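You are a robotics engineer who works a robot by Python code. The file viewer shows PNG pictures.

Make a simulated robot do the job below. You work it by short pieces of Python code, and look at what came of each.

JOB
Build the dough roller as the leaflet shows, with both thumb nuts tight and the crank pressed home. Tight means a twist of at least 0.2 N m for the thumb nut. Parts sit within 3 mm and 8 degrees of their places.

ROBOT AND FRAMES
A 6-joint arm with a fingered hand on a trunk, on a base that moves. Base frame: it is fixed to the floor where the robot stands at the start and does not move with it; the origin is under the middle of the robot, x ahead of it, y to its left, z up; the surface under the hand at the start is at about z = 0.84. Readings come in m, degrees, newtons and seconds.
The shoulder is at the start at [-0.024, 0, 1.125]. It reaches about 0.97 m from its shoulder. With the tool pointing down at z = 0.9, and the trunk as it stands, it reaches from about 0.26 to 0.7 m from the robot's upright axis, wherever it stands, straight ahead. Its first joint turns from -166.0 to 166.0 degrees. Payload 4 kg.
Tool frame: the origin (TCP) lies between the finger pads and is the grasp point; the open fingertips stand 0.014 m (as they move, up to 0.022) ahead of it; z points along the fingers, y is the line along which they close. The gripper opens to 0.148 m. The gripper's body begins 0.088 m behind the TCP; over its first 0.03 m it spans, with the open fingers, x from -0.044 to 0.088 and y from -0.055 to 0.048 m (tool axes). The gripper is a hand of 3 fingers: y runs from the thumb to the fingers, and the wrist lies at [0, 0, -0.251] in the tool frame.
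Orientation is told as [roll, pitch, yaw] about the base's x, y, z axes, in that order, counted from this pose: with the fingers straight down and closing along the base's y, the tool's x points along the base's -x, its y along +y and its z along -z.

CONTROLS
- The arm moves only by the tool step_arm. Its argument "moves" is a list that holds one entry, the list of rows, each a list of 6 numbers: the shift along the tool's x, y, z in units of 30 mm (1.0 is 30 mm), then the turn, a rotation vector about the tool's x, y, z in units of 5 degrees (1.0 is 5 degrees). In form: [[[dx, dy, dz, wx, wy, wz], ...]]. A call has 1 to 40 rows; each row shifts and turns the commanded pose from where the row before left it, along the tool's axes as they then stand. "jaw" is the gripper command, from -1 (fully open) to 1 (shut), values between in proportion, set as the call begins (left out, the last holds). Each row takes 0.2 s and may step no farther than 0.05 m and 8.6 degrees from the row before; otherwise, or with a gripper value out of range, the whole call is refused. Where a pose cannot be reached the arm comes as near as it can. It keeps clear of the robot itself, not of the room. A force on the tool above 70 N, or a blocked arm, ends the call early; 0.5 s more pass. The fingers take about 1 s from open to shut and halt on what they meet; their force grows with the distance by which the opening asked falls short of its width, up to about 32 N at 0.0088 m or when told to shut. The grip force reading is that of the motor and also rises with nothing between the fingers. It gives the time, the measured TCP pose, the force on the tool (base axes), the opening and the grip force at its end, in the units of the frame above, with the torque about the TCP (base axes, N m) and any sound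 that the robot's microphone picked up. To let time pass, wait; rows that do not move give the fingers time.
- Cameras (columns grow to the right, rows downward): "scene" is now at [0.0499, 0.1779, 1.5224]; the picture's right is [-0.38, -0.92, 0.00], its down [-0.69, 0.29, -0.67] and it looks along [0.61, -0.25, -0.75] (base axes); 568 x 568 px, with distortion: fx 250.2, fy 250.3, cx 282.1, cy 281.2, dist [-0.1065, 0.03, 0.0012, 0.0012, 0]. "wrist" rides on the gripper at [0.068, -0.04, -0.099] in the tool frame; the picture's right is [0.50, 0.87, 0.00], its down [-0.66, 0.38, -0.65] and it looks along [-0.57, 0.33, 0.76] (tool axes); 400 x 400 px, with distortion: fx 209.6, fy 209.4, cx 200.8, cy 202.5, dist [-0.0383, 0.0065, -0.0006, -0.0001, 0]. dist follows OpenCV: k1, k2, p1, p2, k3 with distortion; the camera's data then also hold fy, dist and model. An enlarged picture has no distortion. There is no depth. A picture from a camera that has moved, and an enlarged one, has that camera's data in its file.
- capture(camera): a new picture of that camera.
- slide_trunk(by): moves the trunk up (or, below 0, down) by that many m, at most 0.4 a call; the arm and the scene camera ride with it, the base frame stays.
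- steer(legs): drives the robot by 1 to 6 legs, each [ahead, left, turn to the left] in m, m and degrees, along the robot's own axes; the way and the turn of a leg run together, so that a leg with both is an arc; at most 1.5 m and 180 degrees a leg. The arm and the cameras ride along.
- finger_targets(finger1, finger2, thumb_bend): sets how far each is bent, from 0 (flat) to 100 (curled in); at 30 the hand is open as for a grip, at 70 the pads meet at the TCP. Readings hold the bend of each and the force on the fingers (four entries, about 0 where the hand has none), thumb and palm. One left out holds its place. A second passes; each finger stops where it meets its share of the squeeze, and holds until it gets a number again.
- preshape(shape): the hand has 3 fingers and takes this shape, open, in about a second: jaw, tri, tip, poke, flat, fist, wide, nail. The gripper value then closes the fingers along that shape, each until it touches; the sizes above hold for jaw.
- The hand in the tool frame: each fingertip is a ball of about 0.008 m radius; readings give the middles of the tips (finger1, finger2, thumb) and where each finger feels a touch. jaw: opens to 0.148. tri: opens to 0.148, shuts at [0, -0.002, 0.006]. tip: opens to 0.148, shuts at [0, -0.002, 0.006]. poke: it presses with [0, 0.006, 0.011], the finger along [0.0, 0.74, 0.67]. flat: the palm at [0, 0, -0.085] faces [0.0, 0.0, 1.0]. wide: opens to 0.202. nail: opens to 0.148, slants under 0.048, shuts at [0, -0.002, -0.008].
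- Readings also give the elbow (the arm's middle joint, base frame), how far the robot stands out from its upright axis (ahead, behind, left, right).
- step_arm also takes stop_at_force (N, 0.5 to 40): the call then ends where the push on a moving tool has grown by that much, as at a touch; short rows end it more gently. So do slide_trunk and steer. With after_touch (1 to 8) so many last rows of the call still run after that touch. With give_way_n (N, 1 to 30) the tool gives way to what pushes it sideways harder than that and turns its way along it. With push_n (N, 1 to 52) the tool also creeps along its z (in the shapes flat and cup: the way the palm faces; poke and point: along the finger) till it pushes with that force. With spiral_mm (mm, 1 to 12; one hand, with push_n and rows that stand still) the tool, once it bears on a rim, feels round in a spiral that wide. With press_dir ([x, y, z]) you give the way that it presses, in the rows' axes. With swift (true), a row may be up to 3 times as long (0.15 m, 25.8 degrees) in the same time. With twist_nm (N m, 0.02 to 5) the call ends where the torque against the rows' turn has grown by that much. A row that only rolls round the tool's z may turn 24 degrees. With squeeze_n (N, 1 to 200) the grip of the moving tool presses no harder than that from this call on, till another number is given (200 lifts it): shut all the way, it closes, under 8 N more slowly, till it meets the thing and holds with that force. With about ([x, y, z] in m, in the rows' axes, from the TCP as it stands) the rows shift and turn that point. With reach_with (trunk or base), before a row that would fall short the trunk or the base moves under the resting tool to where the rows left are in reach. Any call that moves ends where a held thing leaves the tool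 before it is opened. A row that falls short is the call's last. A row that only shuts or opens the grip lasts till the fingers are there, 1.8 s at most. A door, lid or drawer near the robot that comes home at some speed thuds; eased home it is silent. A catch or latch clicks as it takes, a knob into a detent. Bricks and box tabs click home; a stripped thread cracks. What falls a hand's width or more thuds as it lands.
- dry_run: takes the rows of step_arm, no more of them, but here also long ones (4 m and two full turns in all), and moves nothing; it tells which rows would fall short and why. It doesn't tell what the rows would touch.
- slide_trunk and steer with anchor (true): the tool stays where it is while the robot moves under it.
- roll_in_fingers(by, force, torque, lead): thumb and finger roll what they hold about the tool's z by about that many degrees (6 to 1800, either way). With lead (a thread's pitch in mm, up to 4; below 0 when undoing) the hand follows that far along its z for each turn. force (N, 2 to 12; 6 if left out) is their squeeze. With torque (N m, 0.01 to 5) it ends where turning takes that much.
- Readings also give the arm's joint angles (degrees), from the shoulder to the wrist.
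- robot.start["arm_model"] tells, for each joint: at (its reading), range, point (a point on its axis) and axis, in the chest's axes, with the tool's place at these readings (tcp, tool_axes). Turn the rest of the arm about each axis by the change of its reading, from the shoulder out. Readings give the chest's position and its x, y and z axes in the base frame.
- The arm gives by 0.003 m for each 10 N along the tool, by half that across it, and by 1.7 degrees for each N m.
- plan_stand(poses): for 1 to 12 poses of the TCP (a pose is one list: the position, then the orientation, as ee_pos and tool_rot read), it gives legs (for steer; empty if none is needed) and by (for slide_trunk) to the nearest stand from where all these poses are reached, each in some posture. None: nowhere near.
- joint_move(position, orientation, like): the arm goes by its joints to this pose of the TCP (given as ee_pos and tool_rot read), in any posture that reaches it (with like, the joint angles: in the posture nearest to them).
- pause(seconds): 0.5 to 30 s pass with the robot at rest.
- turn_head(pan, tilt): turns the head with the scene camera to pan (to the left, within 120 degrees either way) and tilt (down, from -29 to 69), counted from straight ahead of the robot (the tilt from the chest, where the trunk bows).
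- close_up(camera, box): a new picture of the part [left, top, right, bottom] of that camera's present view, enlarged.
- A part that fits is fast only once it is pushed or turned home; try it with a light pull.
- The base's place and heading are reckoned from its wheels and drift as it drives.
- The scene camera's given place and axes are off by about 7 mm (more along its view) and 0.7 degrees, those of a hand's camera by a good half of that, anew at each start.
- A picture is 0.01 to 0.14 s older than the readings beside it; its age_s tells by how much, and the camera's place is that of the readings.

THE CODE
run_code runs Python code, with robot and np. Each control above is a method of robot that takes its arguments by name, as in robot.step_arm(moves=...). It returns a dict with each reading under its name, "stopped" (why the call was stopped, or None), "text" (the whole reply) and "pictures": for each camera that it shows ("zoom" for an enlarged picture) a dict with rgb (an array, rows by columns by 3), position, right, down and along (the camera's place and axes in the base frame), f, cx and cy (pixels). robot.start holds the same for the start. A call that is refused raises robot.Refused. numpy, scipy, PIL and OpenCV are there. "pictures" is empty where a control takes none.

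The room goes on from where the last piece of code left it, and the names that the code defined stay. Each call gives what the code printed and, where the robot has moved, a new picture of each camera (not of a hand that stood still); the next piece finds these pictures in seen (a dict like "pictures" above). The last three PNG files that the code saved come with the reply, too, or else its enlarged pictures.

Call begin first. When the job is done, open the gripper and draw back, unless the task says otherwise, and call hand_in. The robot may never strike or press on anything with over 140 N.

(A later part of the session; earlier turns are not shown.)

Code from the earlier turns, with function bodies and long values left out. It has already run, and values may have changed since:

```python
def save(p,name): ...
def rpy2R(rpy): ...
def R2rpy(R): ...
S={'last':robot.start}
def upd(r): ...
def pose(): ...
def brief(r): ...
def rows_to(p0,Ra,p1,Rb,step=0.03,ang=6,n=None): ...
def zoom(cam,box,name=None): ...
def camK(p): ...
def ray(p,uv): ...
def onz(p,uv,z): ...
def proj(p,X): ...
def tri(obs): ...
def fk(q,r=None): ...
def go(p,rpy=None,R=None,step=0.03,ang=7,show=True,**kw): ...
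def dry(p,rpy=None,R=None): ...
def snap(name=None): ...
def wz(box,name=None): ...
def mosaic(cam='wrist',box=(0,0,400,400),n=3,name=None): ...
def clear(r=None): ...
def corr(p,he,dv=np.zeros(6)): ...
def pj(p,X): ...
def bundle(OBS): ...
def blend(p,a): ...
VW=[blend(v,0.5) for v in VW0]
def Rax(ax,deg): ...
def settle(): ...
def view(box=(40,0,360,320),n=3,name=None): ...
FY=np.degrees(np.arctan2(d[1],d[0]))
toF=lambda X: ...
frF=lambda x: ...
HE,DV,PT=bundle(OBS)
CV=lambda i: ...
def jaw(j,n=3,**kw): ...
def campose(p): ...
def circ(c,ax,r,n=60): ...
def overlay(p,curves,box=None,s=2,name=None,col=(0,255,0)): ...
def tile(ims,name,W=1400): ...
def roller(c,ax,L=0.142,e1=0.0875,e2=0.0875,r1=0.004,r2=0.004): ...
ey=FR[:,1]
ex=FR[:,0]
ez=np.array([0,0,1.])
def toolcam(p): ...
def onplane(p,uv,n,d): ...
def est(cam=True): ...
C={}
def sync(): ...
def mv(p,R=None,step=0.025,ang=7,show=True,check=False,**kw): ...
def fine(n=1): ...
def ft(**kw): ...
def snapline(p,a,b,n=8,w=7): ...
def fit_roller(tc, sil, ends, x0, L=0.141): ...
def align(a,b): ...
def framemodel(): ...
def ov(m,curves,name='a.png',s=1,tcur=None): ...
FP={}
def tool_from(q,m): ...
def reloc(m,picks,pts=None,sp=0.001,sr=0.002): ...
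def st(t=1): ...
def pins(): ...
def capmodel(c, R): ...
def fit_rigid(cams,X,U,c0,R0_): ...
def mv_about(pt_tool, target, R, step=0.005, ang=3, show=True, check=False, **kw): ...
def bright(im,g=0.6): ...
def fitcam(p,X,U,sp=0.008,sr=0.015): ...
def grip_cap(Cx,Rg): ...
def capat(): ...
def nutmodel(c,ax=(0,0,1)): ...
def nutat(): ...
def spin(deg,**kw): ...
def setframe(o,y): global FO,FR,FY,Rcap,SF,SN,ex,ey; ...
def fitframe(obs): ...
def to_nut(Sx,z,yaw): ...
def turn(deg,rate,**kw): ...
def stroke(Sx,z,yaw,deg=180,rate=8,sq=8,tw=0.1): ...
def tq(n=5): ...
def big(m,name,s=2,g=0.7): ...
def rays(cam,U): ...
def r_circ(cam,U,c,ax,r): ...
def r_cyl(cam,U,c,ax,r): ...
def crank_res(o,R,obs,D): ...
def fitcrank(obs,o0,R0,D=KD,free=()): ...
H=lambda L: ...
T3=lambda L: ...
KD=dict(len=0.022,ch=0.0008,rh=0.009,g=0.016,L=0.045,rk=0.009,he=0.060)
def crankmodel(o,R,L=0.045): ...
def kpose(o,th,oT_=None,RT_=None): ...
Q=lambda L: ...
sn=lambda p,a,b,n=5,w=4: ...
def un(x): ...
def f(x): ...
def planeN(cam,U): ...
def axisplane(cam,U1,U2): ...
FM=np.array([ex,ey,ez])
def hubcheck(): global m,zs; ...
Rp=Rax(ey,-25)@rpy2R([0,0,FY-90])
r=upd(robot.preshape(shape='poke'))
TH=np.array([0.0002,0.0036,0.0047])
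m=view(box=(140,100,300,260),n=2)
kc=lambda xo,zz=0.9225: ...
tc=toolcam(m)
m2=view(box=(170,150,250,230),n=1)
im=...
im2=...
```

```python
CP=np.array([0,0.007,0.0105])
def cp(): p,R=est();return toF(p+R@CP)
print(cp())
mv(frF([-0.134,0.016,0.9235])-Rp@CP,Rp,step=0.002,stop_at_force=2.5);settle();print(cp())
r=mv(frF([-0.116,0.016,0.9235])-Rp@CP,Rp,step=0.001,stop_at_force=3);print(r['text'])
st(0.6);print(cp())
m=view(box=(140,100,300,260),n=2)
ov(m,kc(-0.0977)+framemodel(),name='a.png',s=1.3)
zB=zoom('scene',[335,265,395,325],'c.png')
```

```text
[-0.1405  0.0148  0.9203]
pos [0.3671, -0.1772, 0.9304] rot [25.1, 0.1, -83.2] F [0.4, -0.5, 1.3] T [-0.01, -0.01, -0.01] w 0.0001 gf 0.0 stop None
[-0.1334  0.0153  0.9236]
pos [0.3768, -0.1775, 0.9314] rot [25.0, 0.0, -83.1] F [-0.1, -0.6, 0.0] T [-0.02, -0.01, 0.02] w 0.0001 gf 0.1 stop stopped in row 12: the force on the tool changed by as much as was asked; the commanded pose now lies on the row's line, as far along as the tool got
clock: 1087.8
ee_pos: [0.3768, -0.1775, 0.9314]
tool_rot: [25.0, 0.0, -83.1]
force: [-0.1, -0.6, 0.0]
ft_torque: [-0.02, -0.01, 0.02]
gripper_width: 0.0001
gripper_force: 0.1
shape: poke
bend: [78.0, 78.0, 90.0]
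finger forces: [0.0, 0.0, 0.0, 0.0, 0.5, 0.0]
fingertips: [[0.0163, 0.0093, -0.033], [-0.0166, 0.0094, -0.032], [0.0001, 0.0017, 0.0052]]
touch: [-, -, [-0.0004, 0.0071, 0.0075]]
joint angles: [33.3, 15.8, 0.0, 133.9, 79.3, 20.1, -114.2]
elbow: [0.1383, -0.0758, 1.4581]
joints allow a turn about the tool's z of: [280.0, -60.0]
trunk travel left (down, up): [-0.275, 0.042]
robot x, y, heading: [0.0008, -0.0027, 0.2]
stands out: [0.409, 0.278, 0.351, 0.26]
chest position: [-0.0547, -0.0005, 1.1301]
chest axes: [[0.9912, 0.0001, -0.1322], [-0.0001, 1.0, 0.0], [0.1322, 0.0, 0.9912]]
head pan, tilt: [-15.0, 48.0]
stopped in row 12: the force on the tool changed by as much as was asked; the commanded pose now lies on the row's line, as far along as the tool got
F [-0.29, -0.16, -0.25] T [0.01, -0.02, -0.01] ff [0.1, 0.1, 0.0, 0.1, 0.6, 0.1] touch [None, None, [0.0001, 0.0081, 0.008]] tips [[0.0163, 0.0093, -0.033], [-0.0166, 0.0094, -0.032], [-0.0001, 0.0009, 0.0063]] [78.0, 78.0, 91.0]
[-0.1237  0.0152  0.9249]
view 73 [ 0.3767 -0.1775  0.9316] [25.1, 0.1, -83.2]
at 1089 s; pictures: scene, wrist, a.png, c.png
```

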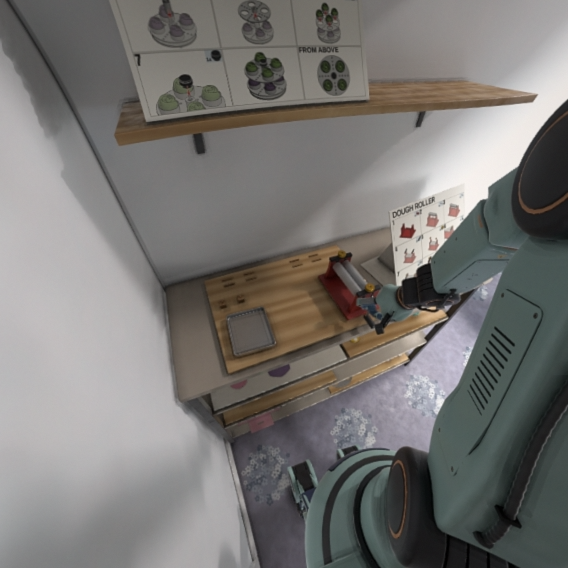

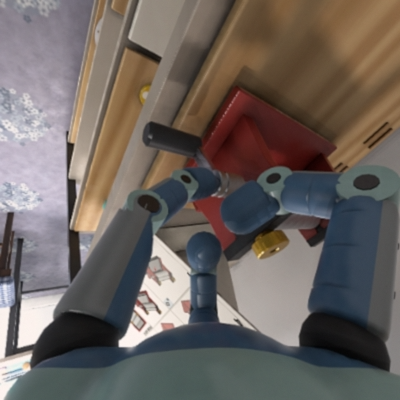

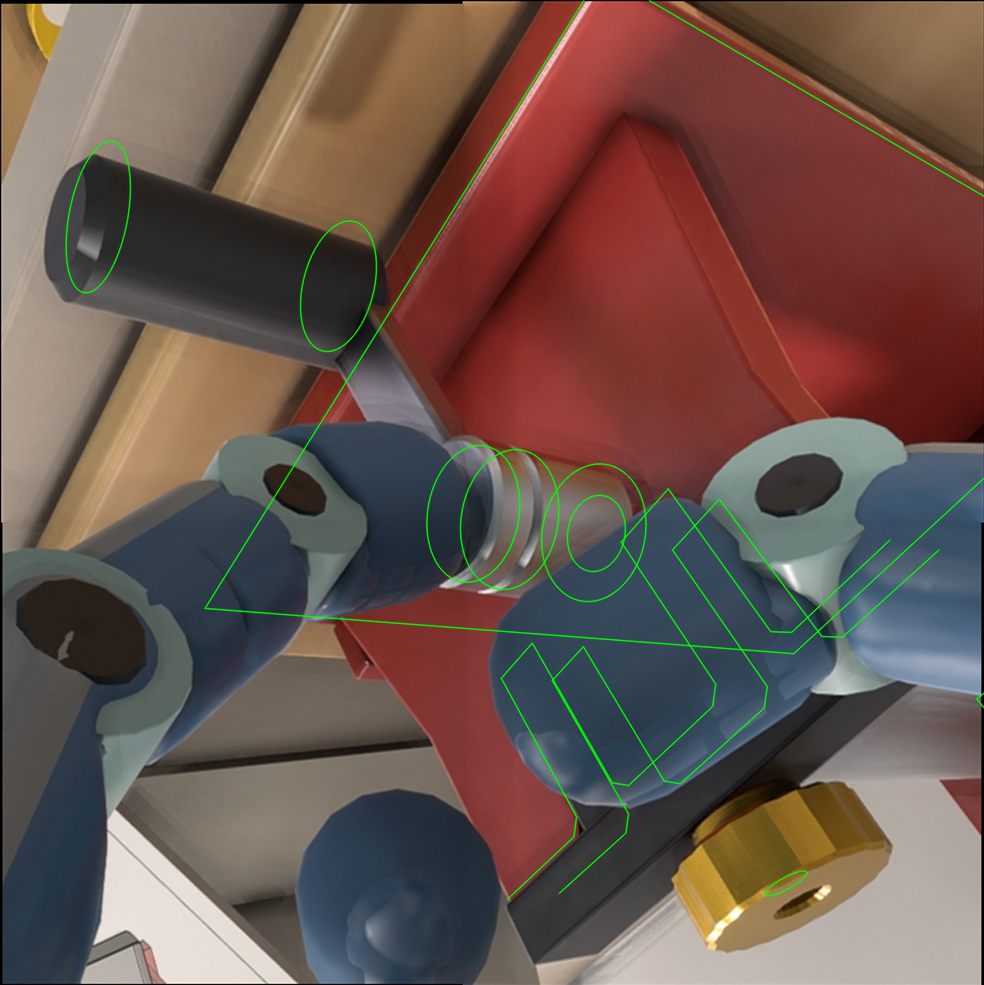

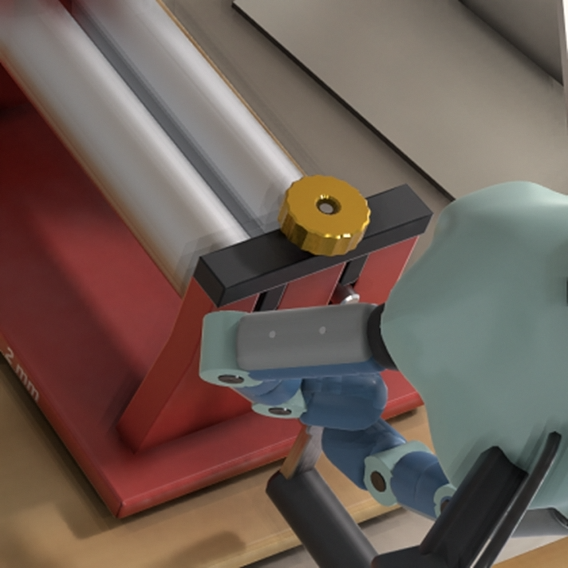

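```python
zref=zoom('scene',[315,235,395,315])
x0=-0.1237
for i in range(1,12):
    r=mv(frF([x0+0.001*i,0.0157,0.924])-Rp@CP,Rp,step=0.001,show=False,stop_at_force=12)
    snd=[l for l in r['text'].split('\n') if 'sound' in l or 'click' in l]
    rr=upd(robot.pause(seconds=0.5));snd+=[l for l in rr['text'].split('\n') if 'sound' in l or 'click' in l]
    F=FM@np.array(rr['mean force'])
    print(i,cp().round(4),F.round(1),rr['finger forces'][4],rr['fingertips'][2],rr['bend'][2],snd,r['stopped'])
    if F[0]<-9 or snd or r['stopped']: break
m=view(box=(140,100,300,260),n=2)
ov(m,kc(-0.0977)+framemodel(),name='a.png',s=1.3)
zB=zoom('scene',[315,235,395,315]);tile([zref['rgb'],zB['rgb']],'c.png')
```

```text
1 [-0.123   0.0154  0.9232] [-0.6  0.2  0.2] 0.3 [0.0007, 0.0, 0.0058] 89.0 [] None
2 [-0.1224  0.0167  0.9235] [-1.2 -0.1  0.3] 1.1 [0.0007, 0.0, 0.0058] 89.0 [] None
3 [-0.1218  0.0172  0.9234] [-1.3 -0.5  0.5] 1.1 [0.0007, 0.0, 0.0058] 91.0 [] None
4 [-0.1212  0.0162  0.9233] [-0.7 -0.  -0.2] 0.6 [0.0007, 0.0, 0.0058] 89.0 [] None
5 [-0.1199  0.017   0.9237] [-1.  -0.3 -0.1] 0.6 [0.0007, 0.0, 0.0058] 90.0 [] None
6 [-0.1189  0.0162  0.9238] [-0.9  0.1 -0.2] 0.7 [0.0007, 0.0, 0.0058] 90.0 [] None
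7 [-0.1182  0.0157  0.9237] [-1.7  1.   0.1] 1.8 [0.0007, 0.0, 0.0058] 90.0 [] None
8 [-0.1178  0.0173  0.9236] [-4.6  0.5  1.2] 4.8 [-0.0008, -0.0014, 0.0064] 89.0 [] None
9 [-0.1166  0.0164  0.924 ] [-6.5 -0.   0.4] 6.6 [-0.0008, -0.0014, 0.0064] 88.0 [] None
10 [-0.1164  0.0166  0.9235] [-8.2  0.5  0.9] 8.1 [-0.0008, -0.0014, 0.0064] 89.0 [] None
11 [-0.1164  0.0164  0.9241] [-11.2   0.9   2.3] 11.4 [0.0, -0.0005, 0.0065] 90.0 [] None
view 74 [ 0.3841 -0.1746  0.93  ] [24.9, 0.1, -82.7]
at 1102 s; pictures: scene, wrist, a.png, c.png
```

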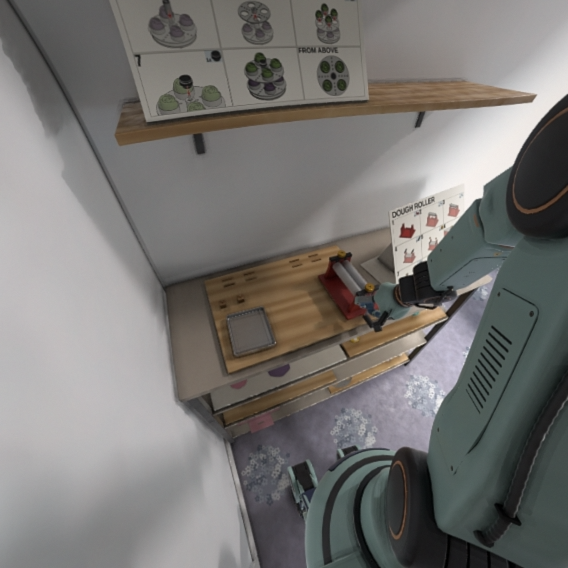

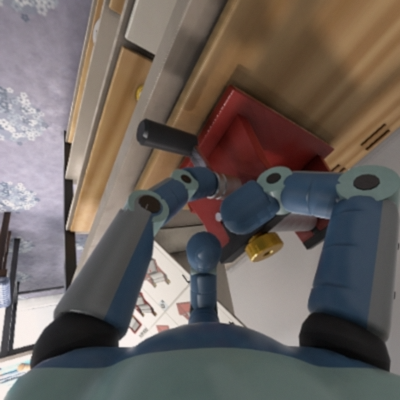

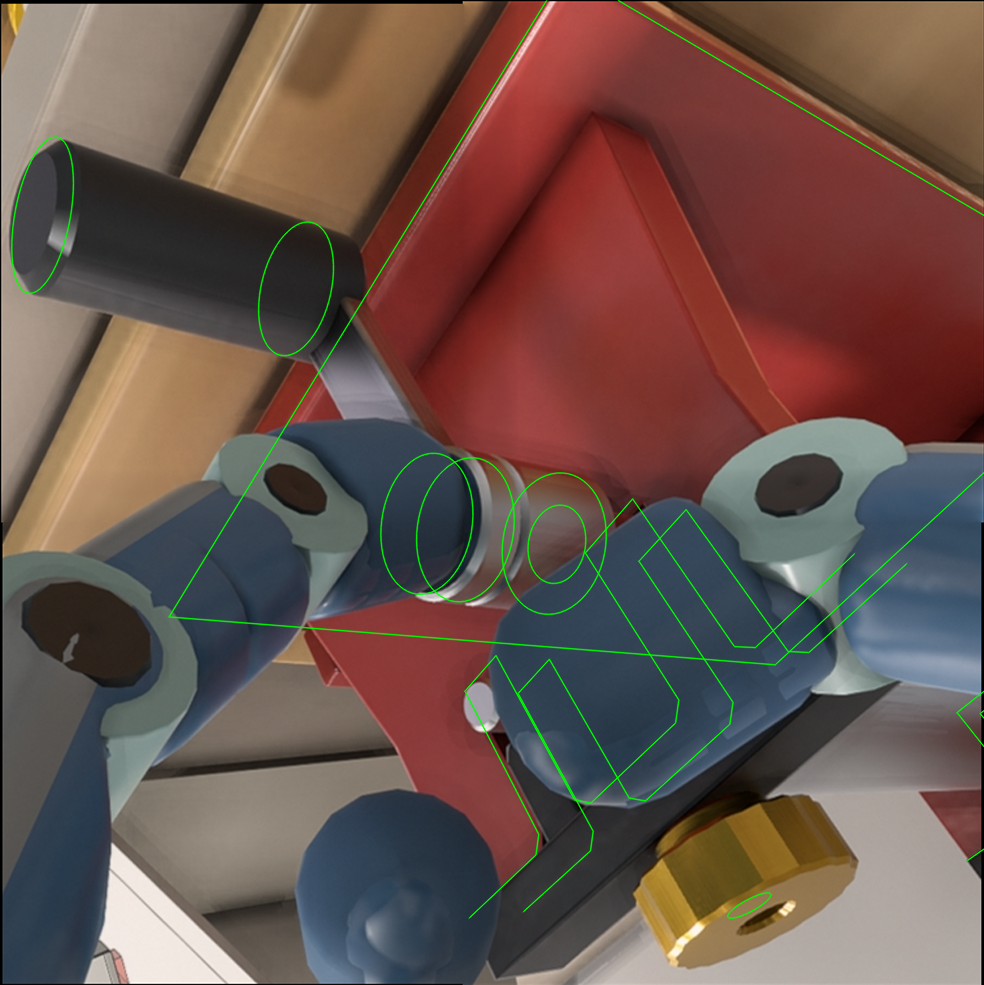

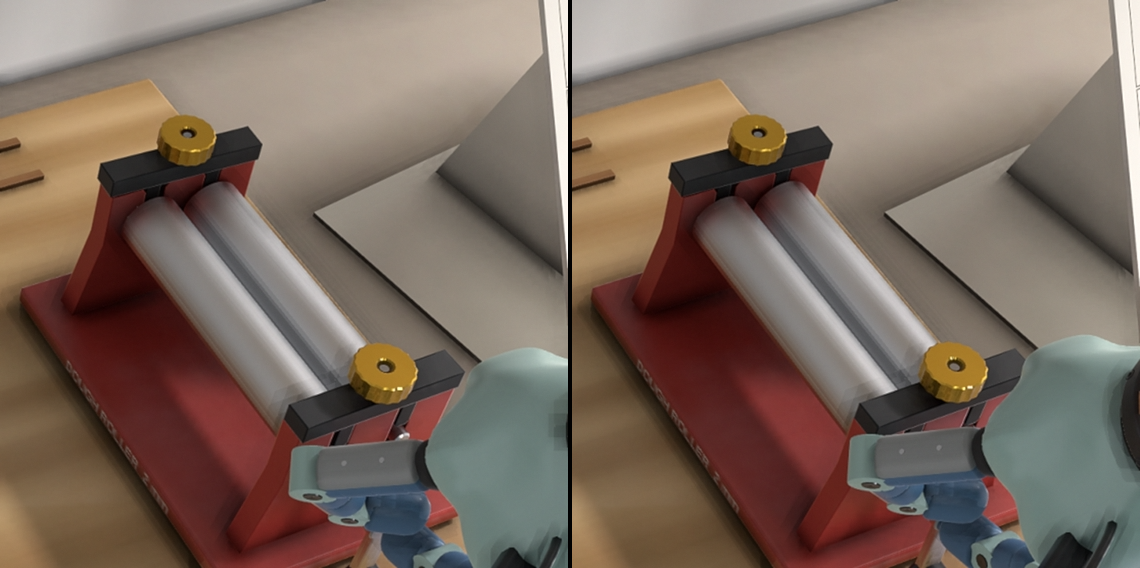

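```python
Fp=11.2
for i in range(12,20):
    r=mv(frF([x0+0.001*i,0.0157,0.9238])-Rp@CP,Rp,step=0.001,show=False)
    snd=[l for l in r['text'].split('\n') if 'sound' in l or 'click' in l]
    rr=upd(robot.pause(seconds=0.5));snd+=[l for l in rr['text'].split('\n') if 'sound' in l or 'click' in l]
    F=FM@np.array(rr['mean force'])
    print(i,cp().round(4),F.round(1),rr['finger forces'][4],rr['fingertips'][2],rr['bend'][2],snd,r['stopped'])
    if F[0]<-24 or snd or r['stopped'] or -F[0]<Fp-0.5: break
    Fp=-F[0]
m=view(box=(140,100,300,260),n=2)
ov(m,kc(-0.0957)+framemodel(),name='a.png',s=1.3)
zB=zoom('scene',[315,235,395,315]);tile([zref['rgb'],zB['rgb']],'c.png')
```

```text
12 [-0.1162  0.0167  0.9236] [-13.   -0.3   2.5] 13.1 [0.0, -0.0005, 0.0065] 90.0 [] None
13 [-0.1162  0.0167  0.9236] [-13.4  -0.3   2.6] 13.5 [0.0, -0.0005, 0.0065] 90.0 [] None
14 [-0.1155  0.0164  0.9244] [-15.4   0.    2. ] 15.3 [0.0005, -0.0007, 0.0067] 90.0 [] None
15 [-0.1159  0.0164  0.9237] [-16.   -0.1   1.8] 16.4 [0.0002, -0.0008, 0.0061] 89.0 [] None
16 [-0.1156  0.0158  0.9245] [-20.9  -0.2   2.9] 21.0 [0.0009, -0.0009, 0.007] 88.0 [] None
17 [-0.1137  0.0162  0.9243] [-21.7   0.5   1.1] 21.8 [0.0004, -0.0002, 0.0064] 90.0 [] None
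18 [-0.113   0.0162  0.9241] [-20.8   0.9  -0.5] 21.0 [0.0004, -0.0002, 0.0064] 89.0 [] None
view 75 [ 0.3855 -0.1733  0.9294] [24.6, 0.2, -82.7]
at 1111 s; pictures: scene, wrist, a.png, c.png
```

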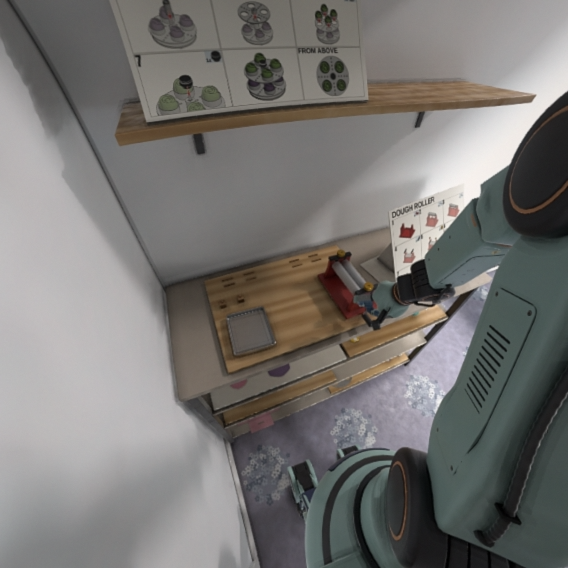

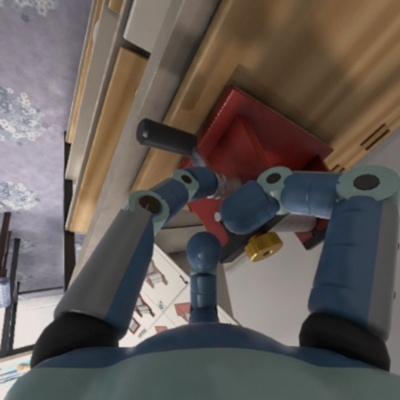

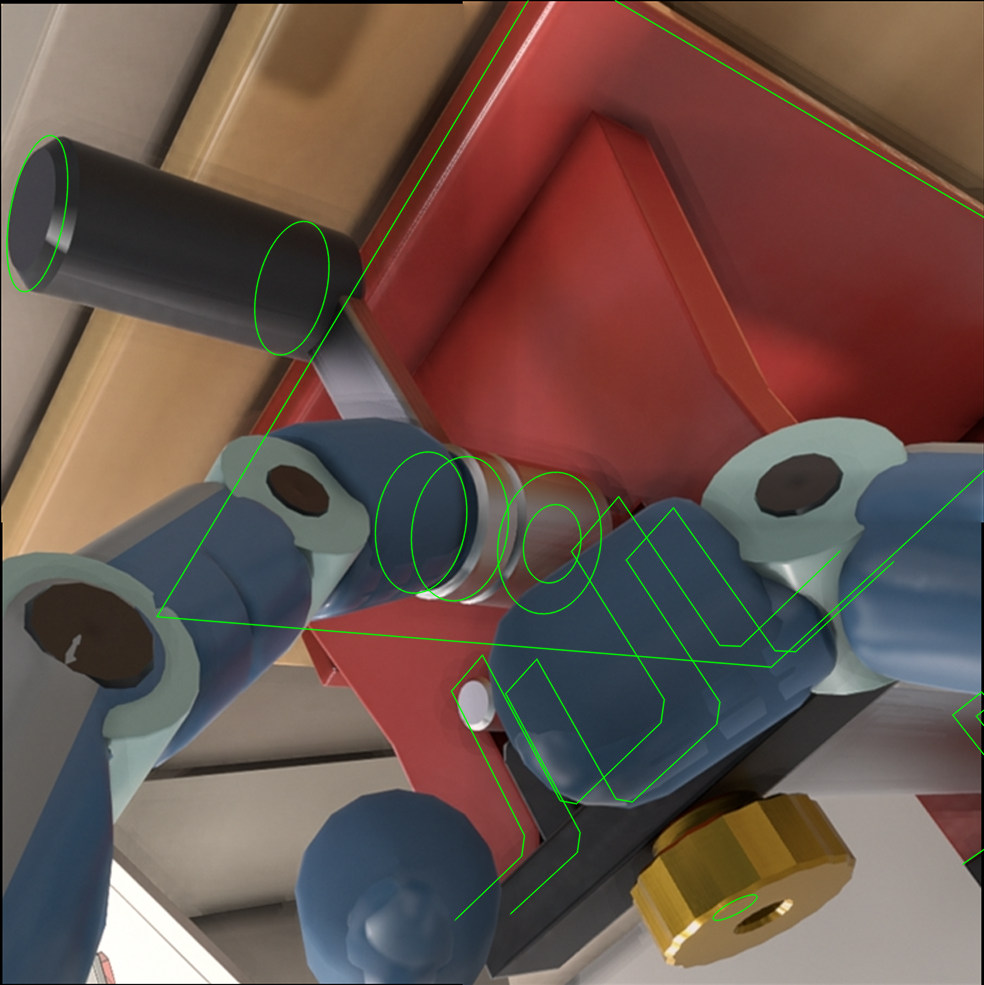

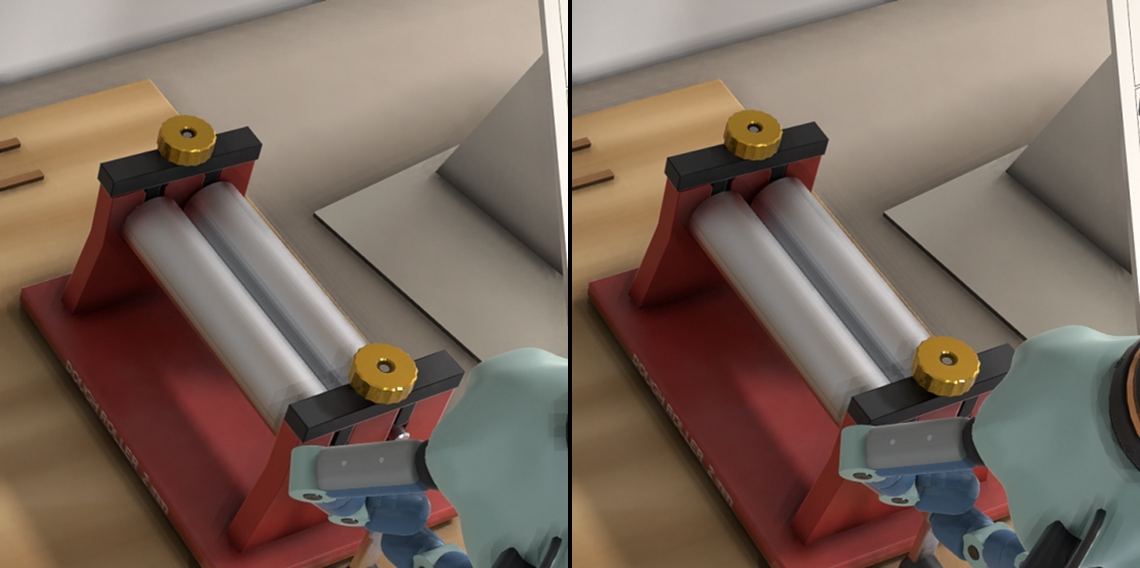

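```python
r=mv(frF([-0.120,0.016,0.924])-Rp@CP,Rp,step=0.002);print(r.get('sound'))
r=mv(frF([-0.140,0.016,0.930])-Rp@CP,Rp,step=0.005);print(r.get('sound'))
r=mv(frF([-0.185,0.016,0.955])-Rp@CP,Rp,step=0.01,check=True)
m=view(box=(150,80,330,260),n=2)
ov(m,kc(-0.0927)+framemodel(),name='a.png',s=1.3)
zB=zoom('scene',[315,240,400,325],'c.png')
```

```text
pos [0.3794, -0.1768, 0.9295] rot [24.9, 0.1, -82.8] F [-4.1, -0.3, -0.5] T [0.02, -0.02, 0.0] w 0.0001 gf 0.2 stop None
None
pos [0.3615, -0.1773, 0.9375] rot [25.1, 0.1, -82.7] F [-0.7, 0.7, -0.5] T [0.0, -0.01, -0.01] w 0.0001 gf 0.1 stop None
None
pos [0.3165, -0.1833, 0.9618] rot [25.1, 0.1, -82.8] F [-0.4, -1.1, 0.0] T [0.04, 0.0, 0.04] w 0.0001 gf 0.1 stop None
view 76 [ 0.3168 -0.1832  0.9616] [25.1, 0.1, -82.7]
at 1116 s; pictures: scene, wrist, a.png, c.png
```

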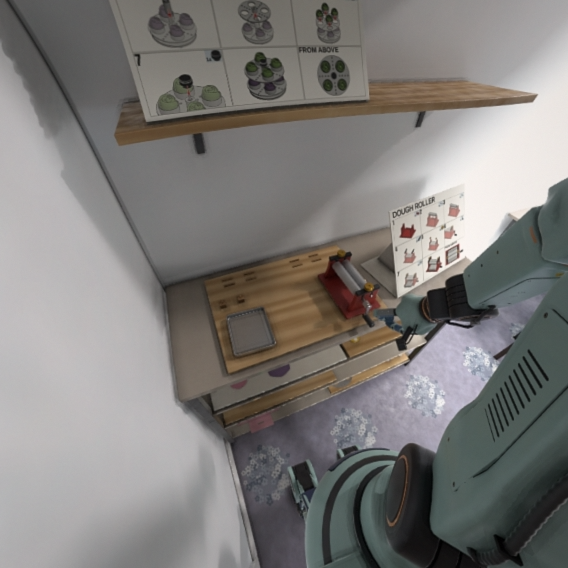

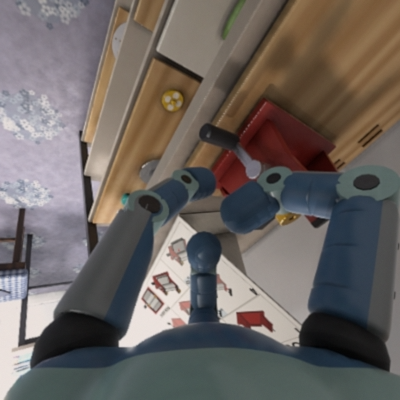

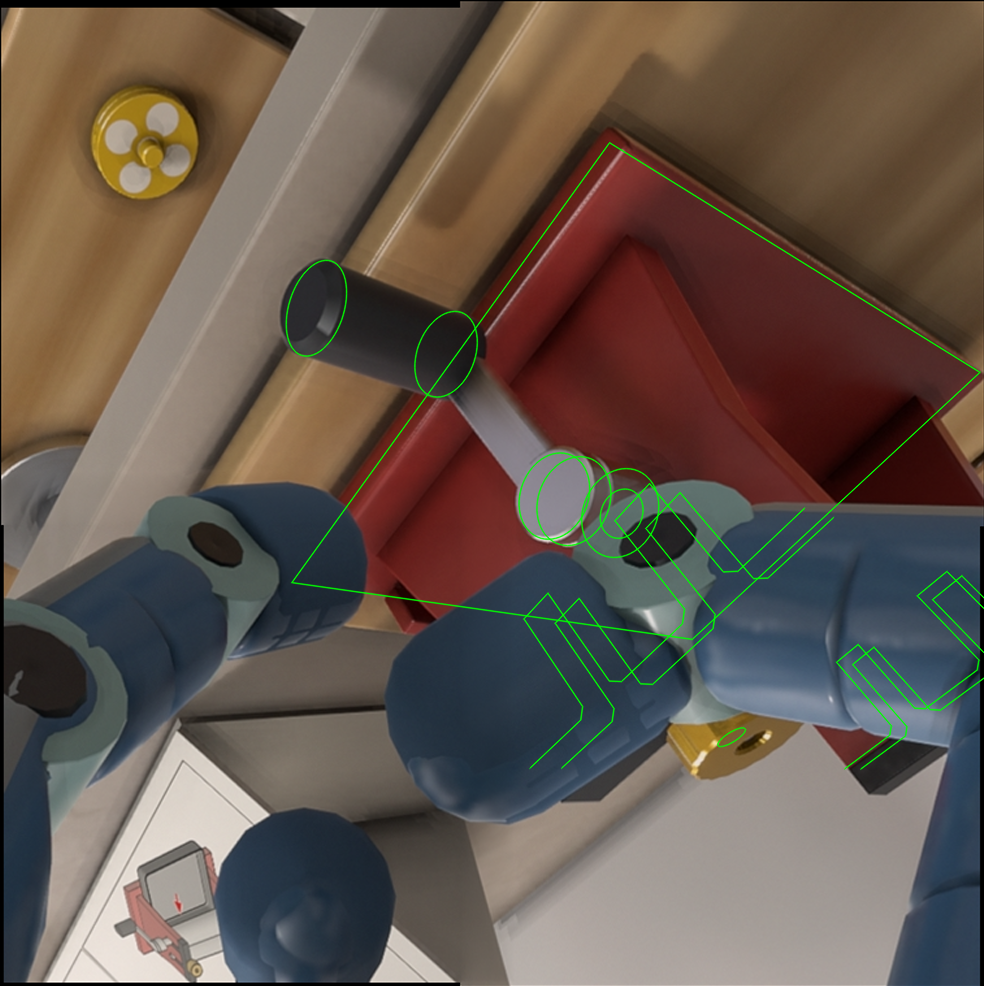

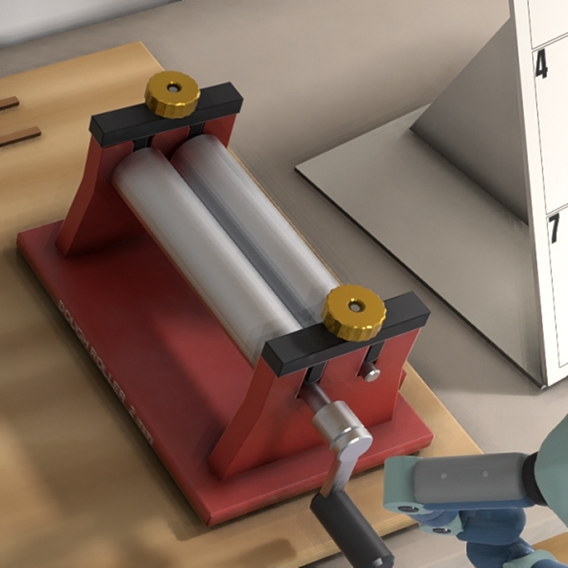

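```python
print({k:toF(v).round(4) for k,v in FP.items()})
m=view(box=(190,110,290,210),n=1);big(m,'a.png',s=2.5,g=0.6)
zs=zoom('scene',[350,290,390,330]);big(zs,'b.png',s=2,g=0.6)
```

```text
{'NiB': array([-0.0724, -0.0398,  0.9452]), 'NiF': array([-0.0724,  0.04  ,  0.9452]), 'NoB': array([-0.0838, -0.0398,  0.9452]), 'NoF': array([-0.0838,  0.04  ,  0.9452]), 'sN': array([-0.078,  0.   ,  0.967]), 'bNf': array([-0.0994,  0.0643,  0.865 ]), 'bNb': array([-0.0994, -0.064 ,  0.865 ]), 'FiB': array([ 0.0724, -0.0398,  0.9452]), 'FiF': array([0.0724, 0.04  , 0.9452]), 'FoB': array([ 0.0838, -0.0398,  0.9452]), 'FoF': array([0.0838, 0.04  , 0.9452]), 'sF': array([ 0.078, -0.   ,  0.967]), 'bFf': array([0.0994, 0.0643, 0.865 ]), 'bFb': array([ 0.0994, -0.064 ,  0.865 ]), 'sFb': array([ 0.0803, -0.0008,  0.9452]), 'sNb': array([-0.0757,  0.0006,  0.9452]), 'sFc': array([ 0.078, -0.   ,  0.955]), 'sNc': array([-0.078,  0.   ,  0.955]), 'Fcif': array([0.0737, 0.0392, 0.955 ]), 'Fcof': array([0.0877, 0.0391, 0.955 ]), 'Fcib': array([ 0.073 , -0.0408,  0.955 ]), 'Fcob': array([ 0.087 , -0.0409,  0.955 ]), 'Ncif': array([-0.0683,  0.0405,  0.955 ]), 'Ncof': array([-0.0823,  0.0406,  0.955 ]), 'Ncib': array([-0.069 , -0.0395,  0.955 ]), 'Ncob': array([-0.0857, -0.0404,  0.955 ])}
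view 77 [ 0.3169 -0.1831  0.9616] [25.1, 0.1, -82.7]
at 1117 s; pictures: scene, wrist, a.png, b.png
```

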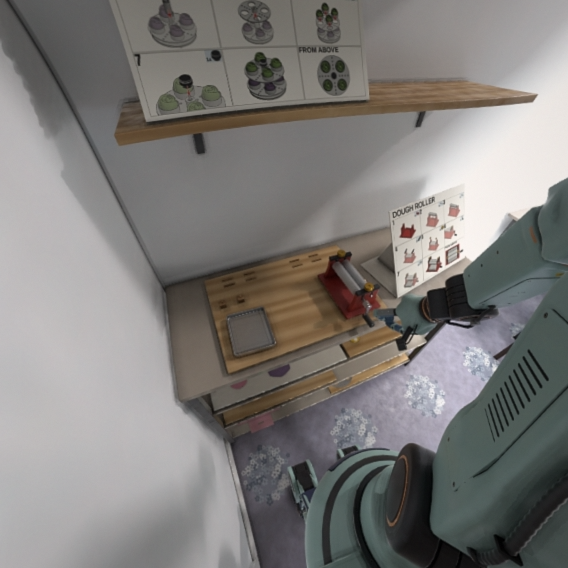

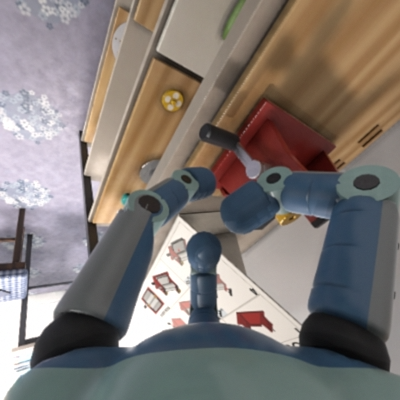

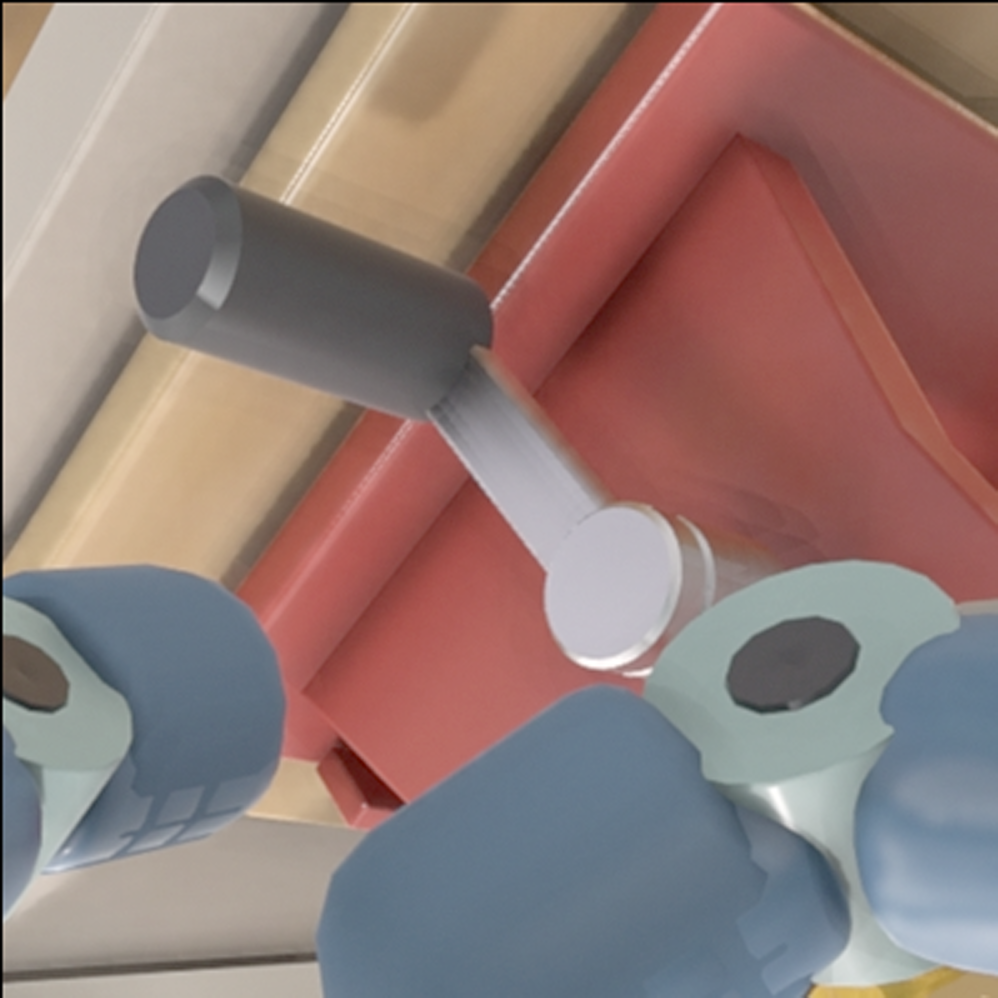

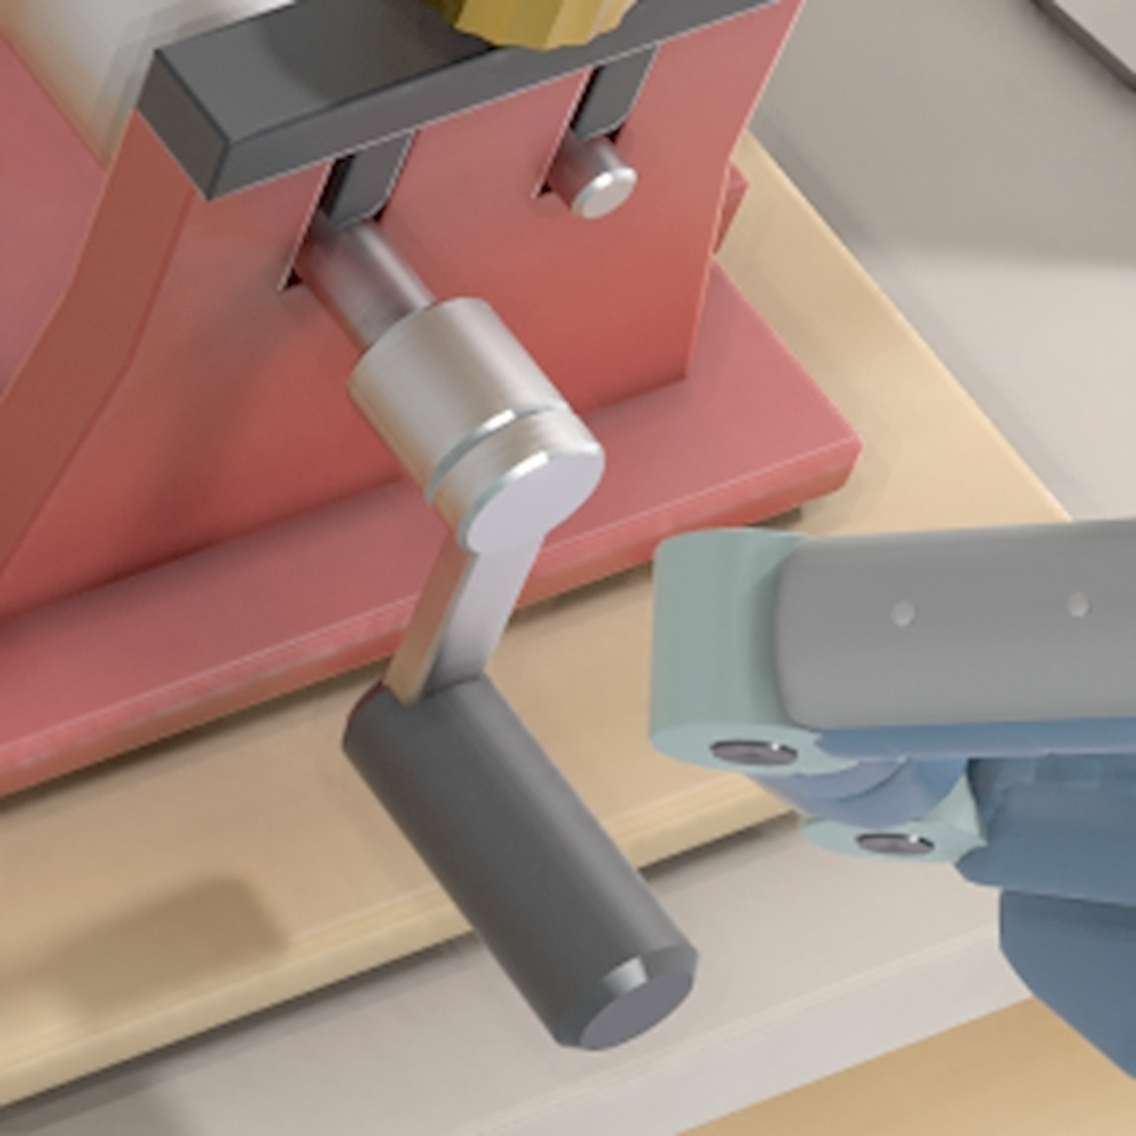

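```python
cw=corr(m,HE)
H2=lambda L:np.array(L,float)/2
hw=np.r_[sn(m,*Q([(245,189),(465,274)]),n=6,w=3),sn(m,*Q([(175,344),(405,415)]),n=6,w=3)]
hs=np.r_[sn(zs,*H2([(352,757),(545,1022)]),n=6,w=4),sn(zs,*H2([(500,698),(680,930)]),n=6,w=4)]
nw=axisplane(cw,hw[:6],hw[6:]);ns=axisplane(zs,hs[:6],hs[6:])
d=np.cross(nw,ns);d/=np.linalg.norm(d);d*=np.sign(d@ex);print('handle dir in F',(FM@d).round(4),np.degrees((FM@d)[1:]).round(2))
# frame edge directions for reference
e1=sn(zs,*H2([(700,498),(840,442)]),n=4,w=3)
print('n',(FM@nw).round(3),(FM@ns).round(3))
obsK=[(cw,'handle',hw),(cw,'back_i',Q([(546,590),(565,540),(610,508),(660,530),(668,580),(645,635),(600,660),(560,640)])),(cw,'hend',Q([(136,260),(155,210),(190,190),(212,220),(205,275),(175,312),(145,305)]))]
Rk0=np.stack([-ex,-ez,np.cross(-ex,-ez)],1)
o,R,_=fitcrank(obsK,frF([-0.0927,0.016,0.9225]),Rk0,D=KD)
print(toF(o).round(4),(FM@R).round(3))
```

```text
handle dir in F [ 0.9993 -0.0216 -0.0309] [-1.24 -1.77]
n [-0.008 -0.922  0.386] [-0.002 -0.848  0.53 ]
o [ 414.  -169.3  925.8] a [-0.989 -0.138 -0.057] b [ 0.06  -0.018 -0.998] {}
  handle [-0.17 -0.09 -0.15 -0.14 -0.12 -0.46 -0.08 -0.2  -0.24 -0.29 -0.06 -0.62]
  back_i [0.13 0.03 0.1  0.05 0.09 0.24 0.11 0.13]
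  hend [0.01 0.02 0.75 0.48 0.1  0.42 0.69]
[-0.0967  0.0181  0.9258] [[-0.998  0.057  0.012]
 [-0.014 -0.025 -1.   ]
 [-0.057 -0.998  0.026]]
at 1117 s; pictures: none, as the robot has not moved
```

```python
Rq=Rax(ey,-32)@rpy2R([0,0,FY-90]);TB=np.array([0,-0.001,0.0075])
def tb(): p,R=est();return toF(p+R@TB)
mv(frF([-0.150,0.017,0.952])-Rq@TB,Rq,step=0.008,ang=2,check=True)
mv(frF([-0.107,0.017,0.949])-Rq@TB,Rq,step=0.003,check=True,stop_at_force=2.5)
settle();print(tb())
r=mv(frF([-0.107,0.017,0.937])-Rq@TB,Rq,step=0.001,stop_at_force=4)
st(0.6);print(tb())
m=view(box=(140,100,300,260),n=2,name='a.png')
zref=zoom('scene',[315,240,400,325],'c.png')
```

```text
pos [0.3579, -0.1782, 0.9596] rot [31.7, 0.0, -82.7] F [-0.1, -0.3, -0.2] T [-0.01, 0.03, 0.02] w 0.0001 gf 0.1 stop None
pos [0.4008, -0.1715, 0.9565] rot [31.7, 0.0, -82.7] F [0.4, 0.7, -0.3] T [-0.01, 0.02, -0.01] w 0.0001 gf 0.0 stop None
[-0.106   0.0169  0.9502]
pos [0.4003, -0.1725, 0.9438] rot [31.8, -0.1, -82.7] F [-0.9, -0.3, 1.2] T [-0.02, 0.01, 0.01] w 0.0001 gf 0.0 stop None
F [-0.11, -0.32, 1.41] T [-0.02, 0.02, -0.03] ff [0.0, 0.1, 0.0, 0.0, 1.7, 0.0] touch [None, None, [-0.0001, -0.0031, 0.012]] tips [[0.0163, 0.0093, -0.033], [-0.0166, 0.0094, -0.032], [-0.0009, 0.0008, 0.005]] [78.0, 78.0, 90.0]
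[-0.1069  0.0174  0.9387]
view 78 [ 0.4006 -0.1725  0.9439] [31.8, -0.1, -82.7]
at 1126 s; pictures: scene, wrist, a.png, c.png
```

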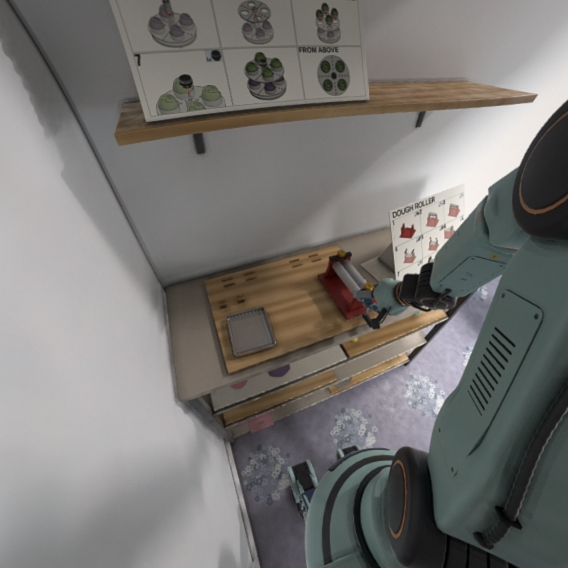

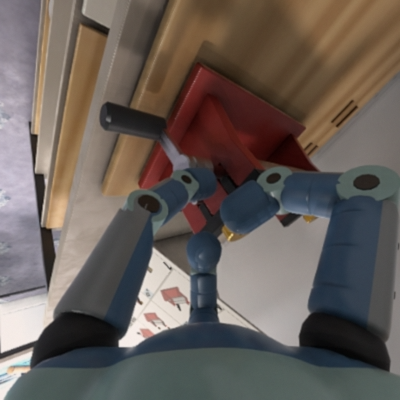

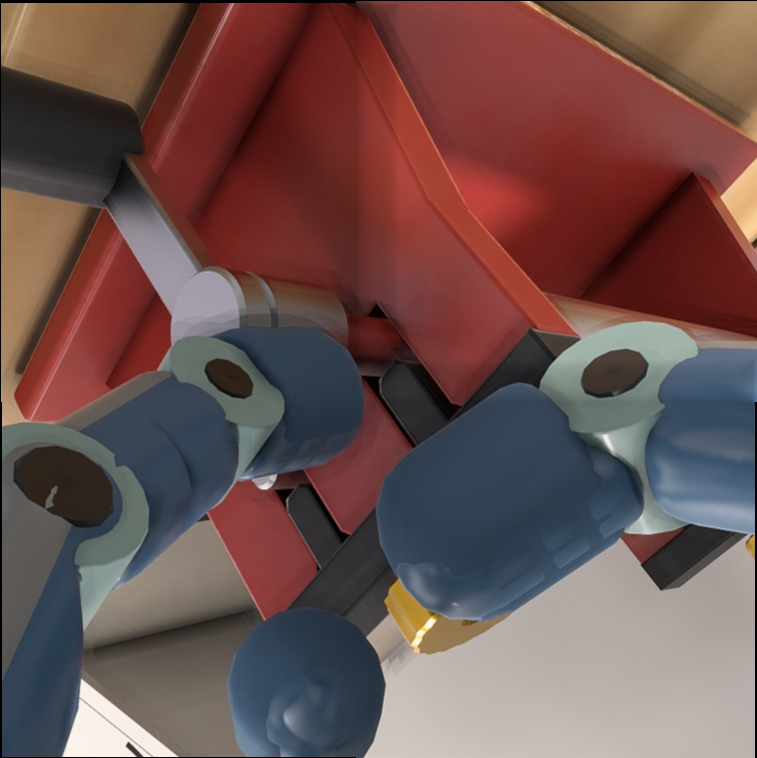

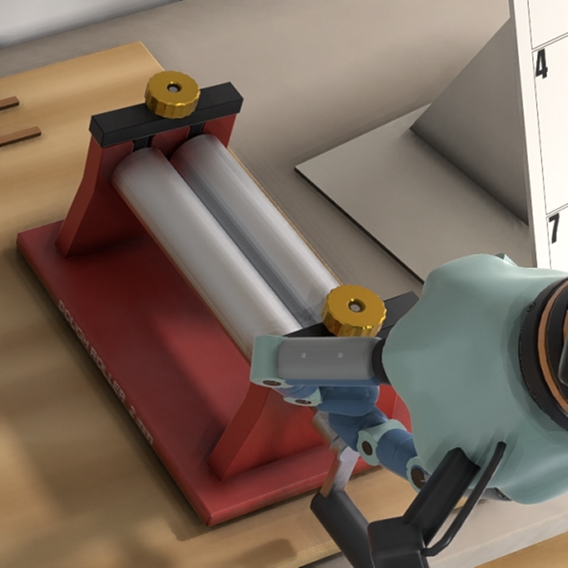

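```python
zz=0.937
for k in range(4):
    zz-=0.001
    mv(frF([-0.107,0.017,zz])-Rq@TB,Rq,step=0.001,show=False);rr=upd(robot.pause(seconds=0.5));F=FM@np.array(rr['mean force']);print(zz,tb().round(4),F.round(1))
    if F[2]>4.5:break
ims=[zoom('scene',[325,255,395,325])['rgb']]
for i in range(1,11):
    r=mv(frF([-0.107-0.001*i,0.017,zz])-Rq@TB,Rq,step=0.001,show=False)
    rr=upd(robot.pause(seconds=0.5));F=FM@np.array(rr['mean force'])
    print(i,tb().round(4),F.round(1),rr['finger forces'][4],rr.get('touch'),r.get('sound'),rr.get('sound'))
    if i in(5,10): ims.append(zoom('scene',[325,255,395,325])['rgb'])
    if F[0]>5: break
tile(ims,'c.png',W=1750)
m=view(box=(140,100,300,260),n=2,name='a.png')
```

```text
0.936 [-0.1066  0.0172  0.9391] [-1.2  0.5  4.5]
0.935 [-0.1071  0.0176  0.9383] [ 0.6 -0.2  6.1]
1 [-0.1072  0.0172  0.9384] [ 2.6 -0.7  7.1] 7.1 [None, None, [-0.0005, -0.0031, 0.0121]] None None
2 [-0.1072  0.0169  0.9382] [3.8 0.4 7.4] 7.6 [None, None, [-0.0005, -0.0032, 0.0119]] None None
3 [-0.1078  0.017   0.9396] [3.8 0.4 8.2] 8.1 [None, None, [0.0006, -0.0041, 0.0125]] None None
4 [-0.1083  0.017   0.9396] [2.8 0.2 8.7] 8.3 [None, None, [0.0005, -0.0038, 0.0127]] None None
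5 [-0.11    0.017   0.9389] [4.4 1.  7.9] 8.1 [None, None, [0.0007, -0.0037, 0.0135]] None None
6 [-0.1105  0.0167  0.939 ] [ 3.3 -0.6  7.4] 7.2 [None, None, [0.0004, -0.0046, 0.0128]] None None
7 [-0.1118  0.0169  0.939 ] [3.7 0.6 7.1] 7.1 [None, None, [0.0007, -0.0036, 0.0129]] None None
8 [-0.1128  0.0164  0.939 ] [3.2 0.6 6.1] 6.6 [None, None, [0.0004, -0.0037, 0.0114]] None None
9 [-0.1139  0.017   0.9382] [ 3.1 -0.3  5.7] 5.6 [None, None, [-0.0005, -0.0037, 0.0121]] None None
10 [-0.1144  0.0173  0.9378] [ 3.3 -0.7  5.6] 6.1 [None, None, [0.0003, -0.0044, 0.0111]] None None
view 79 [ 0.3933 -0.1716  0.9443] [32.0, -0.1, -82.6]
at 1141 s; pictures: scene, wrist, c.png, a.png
```

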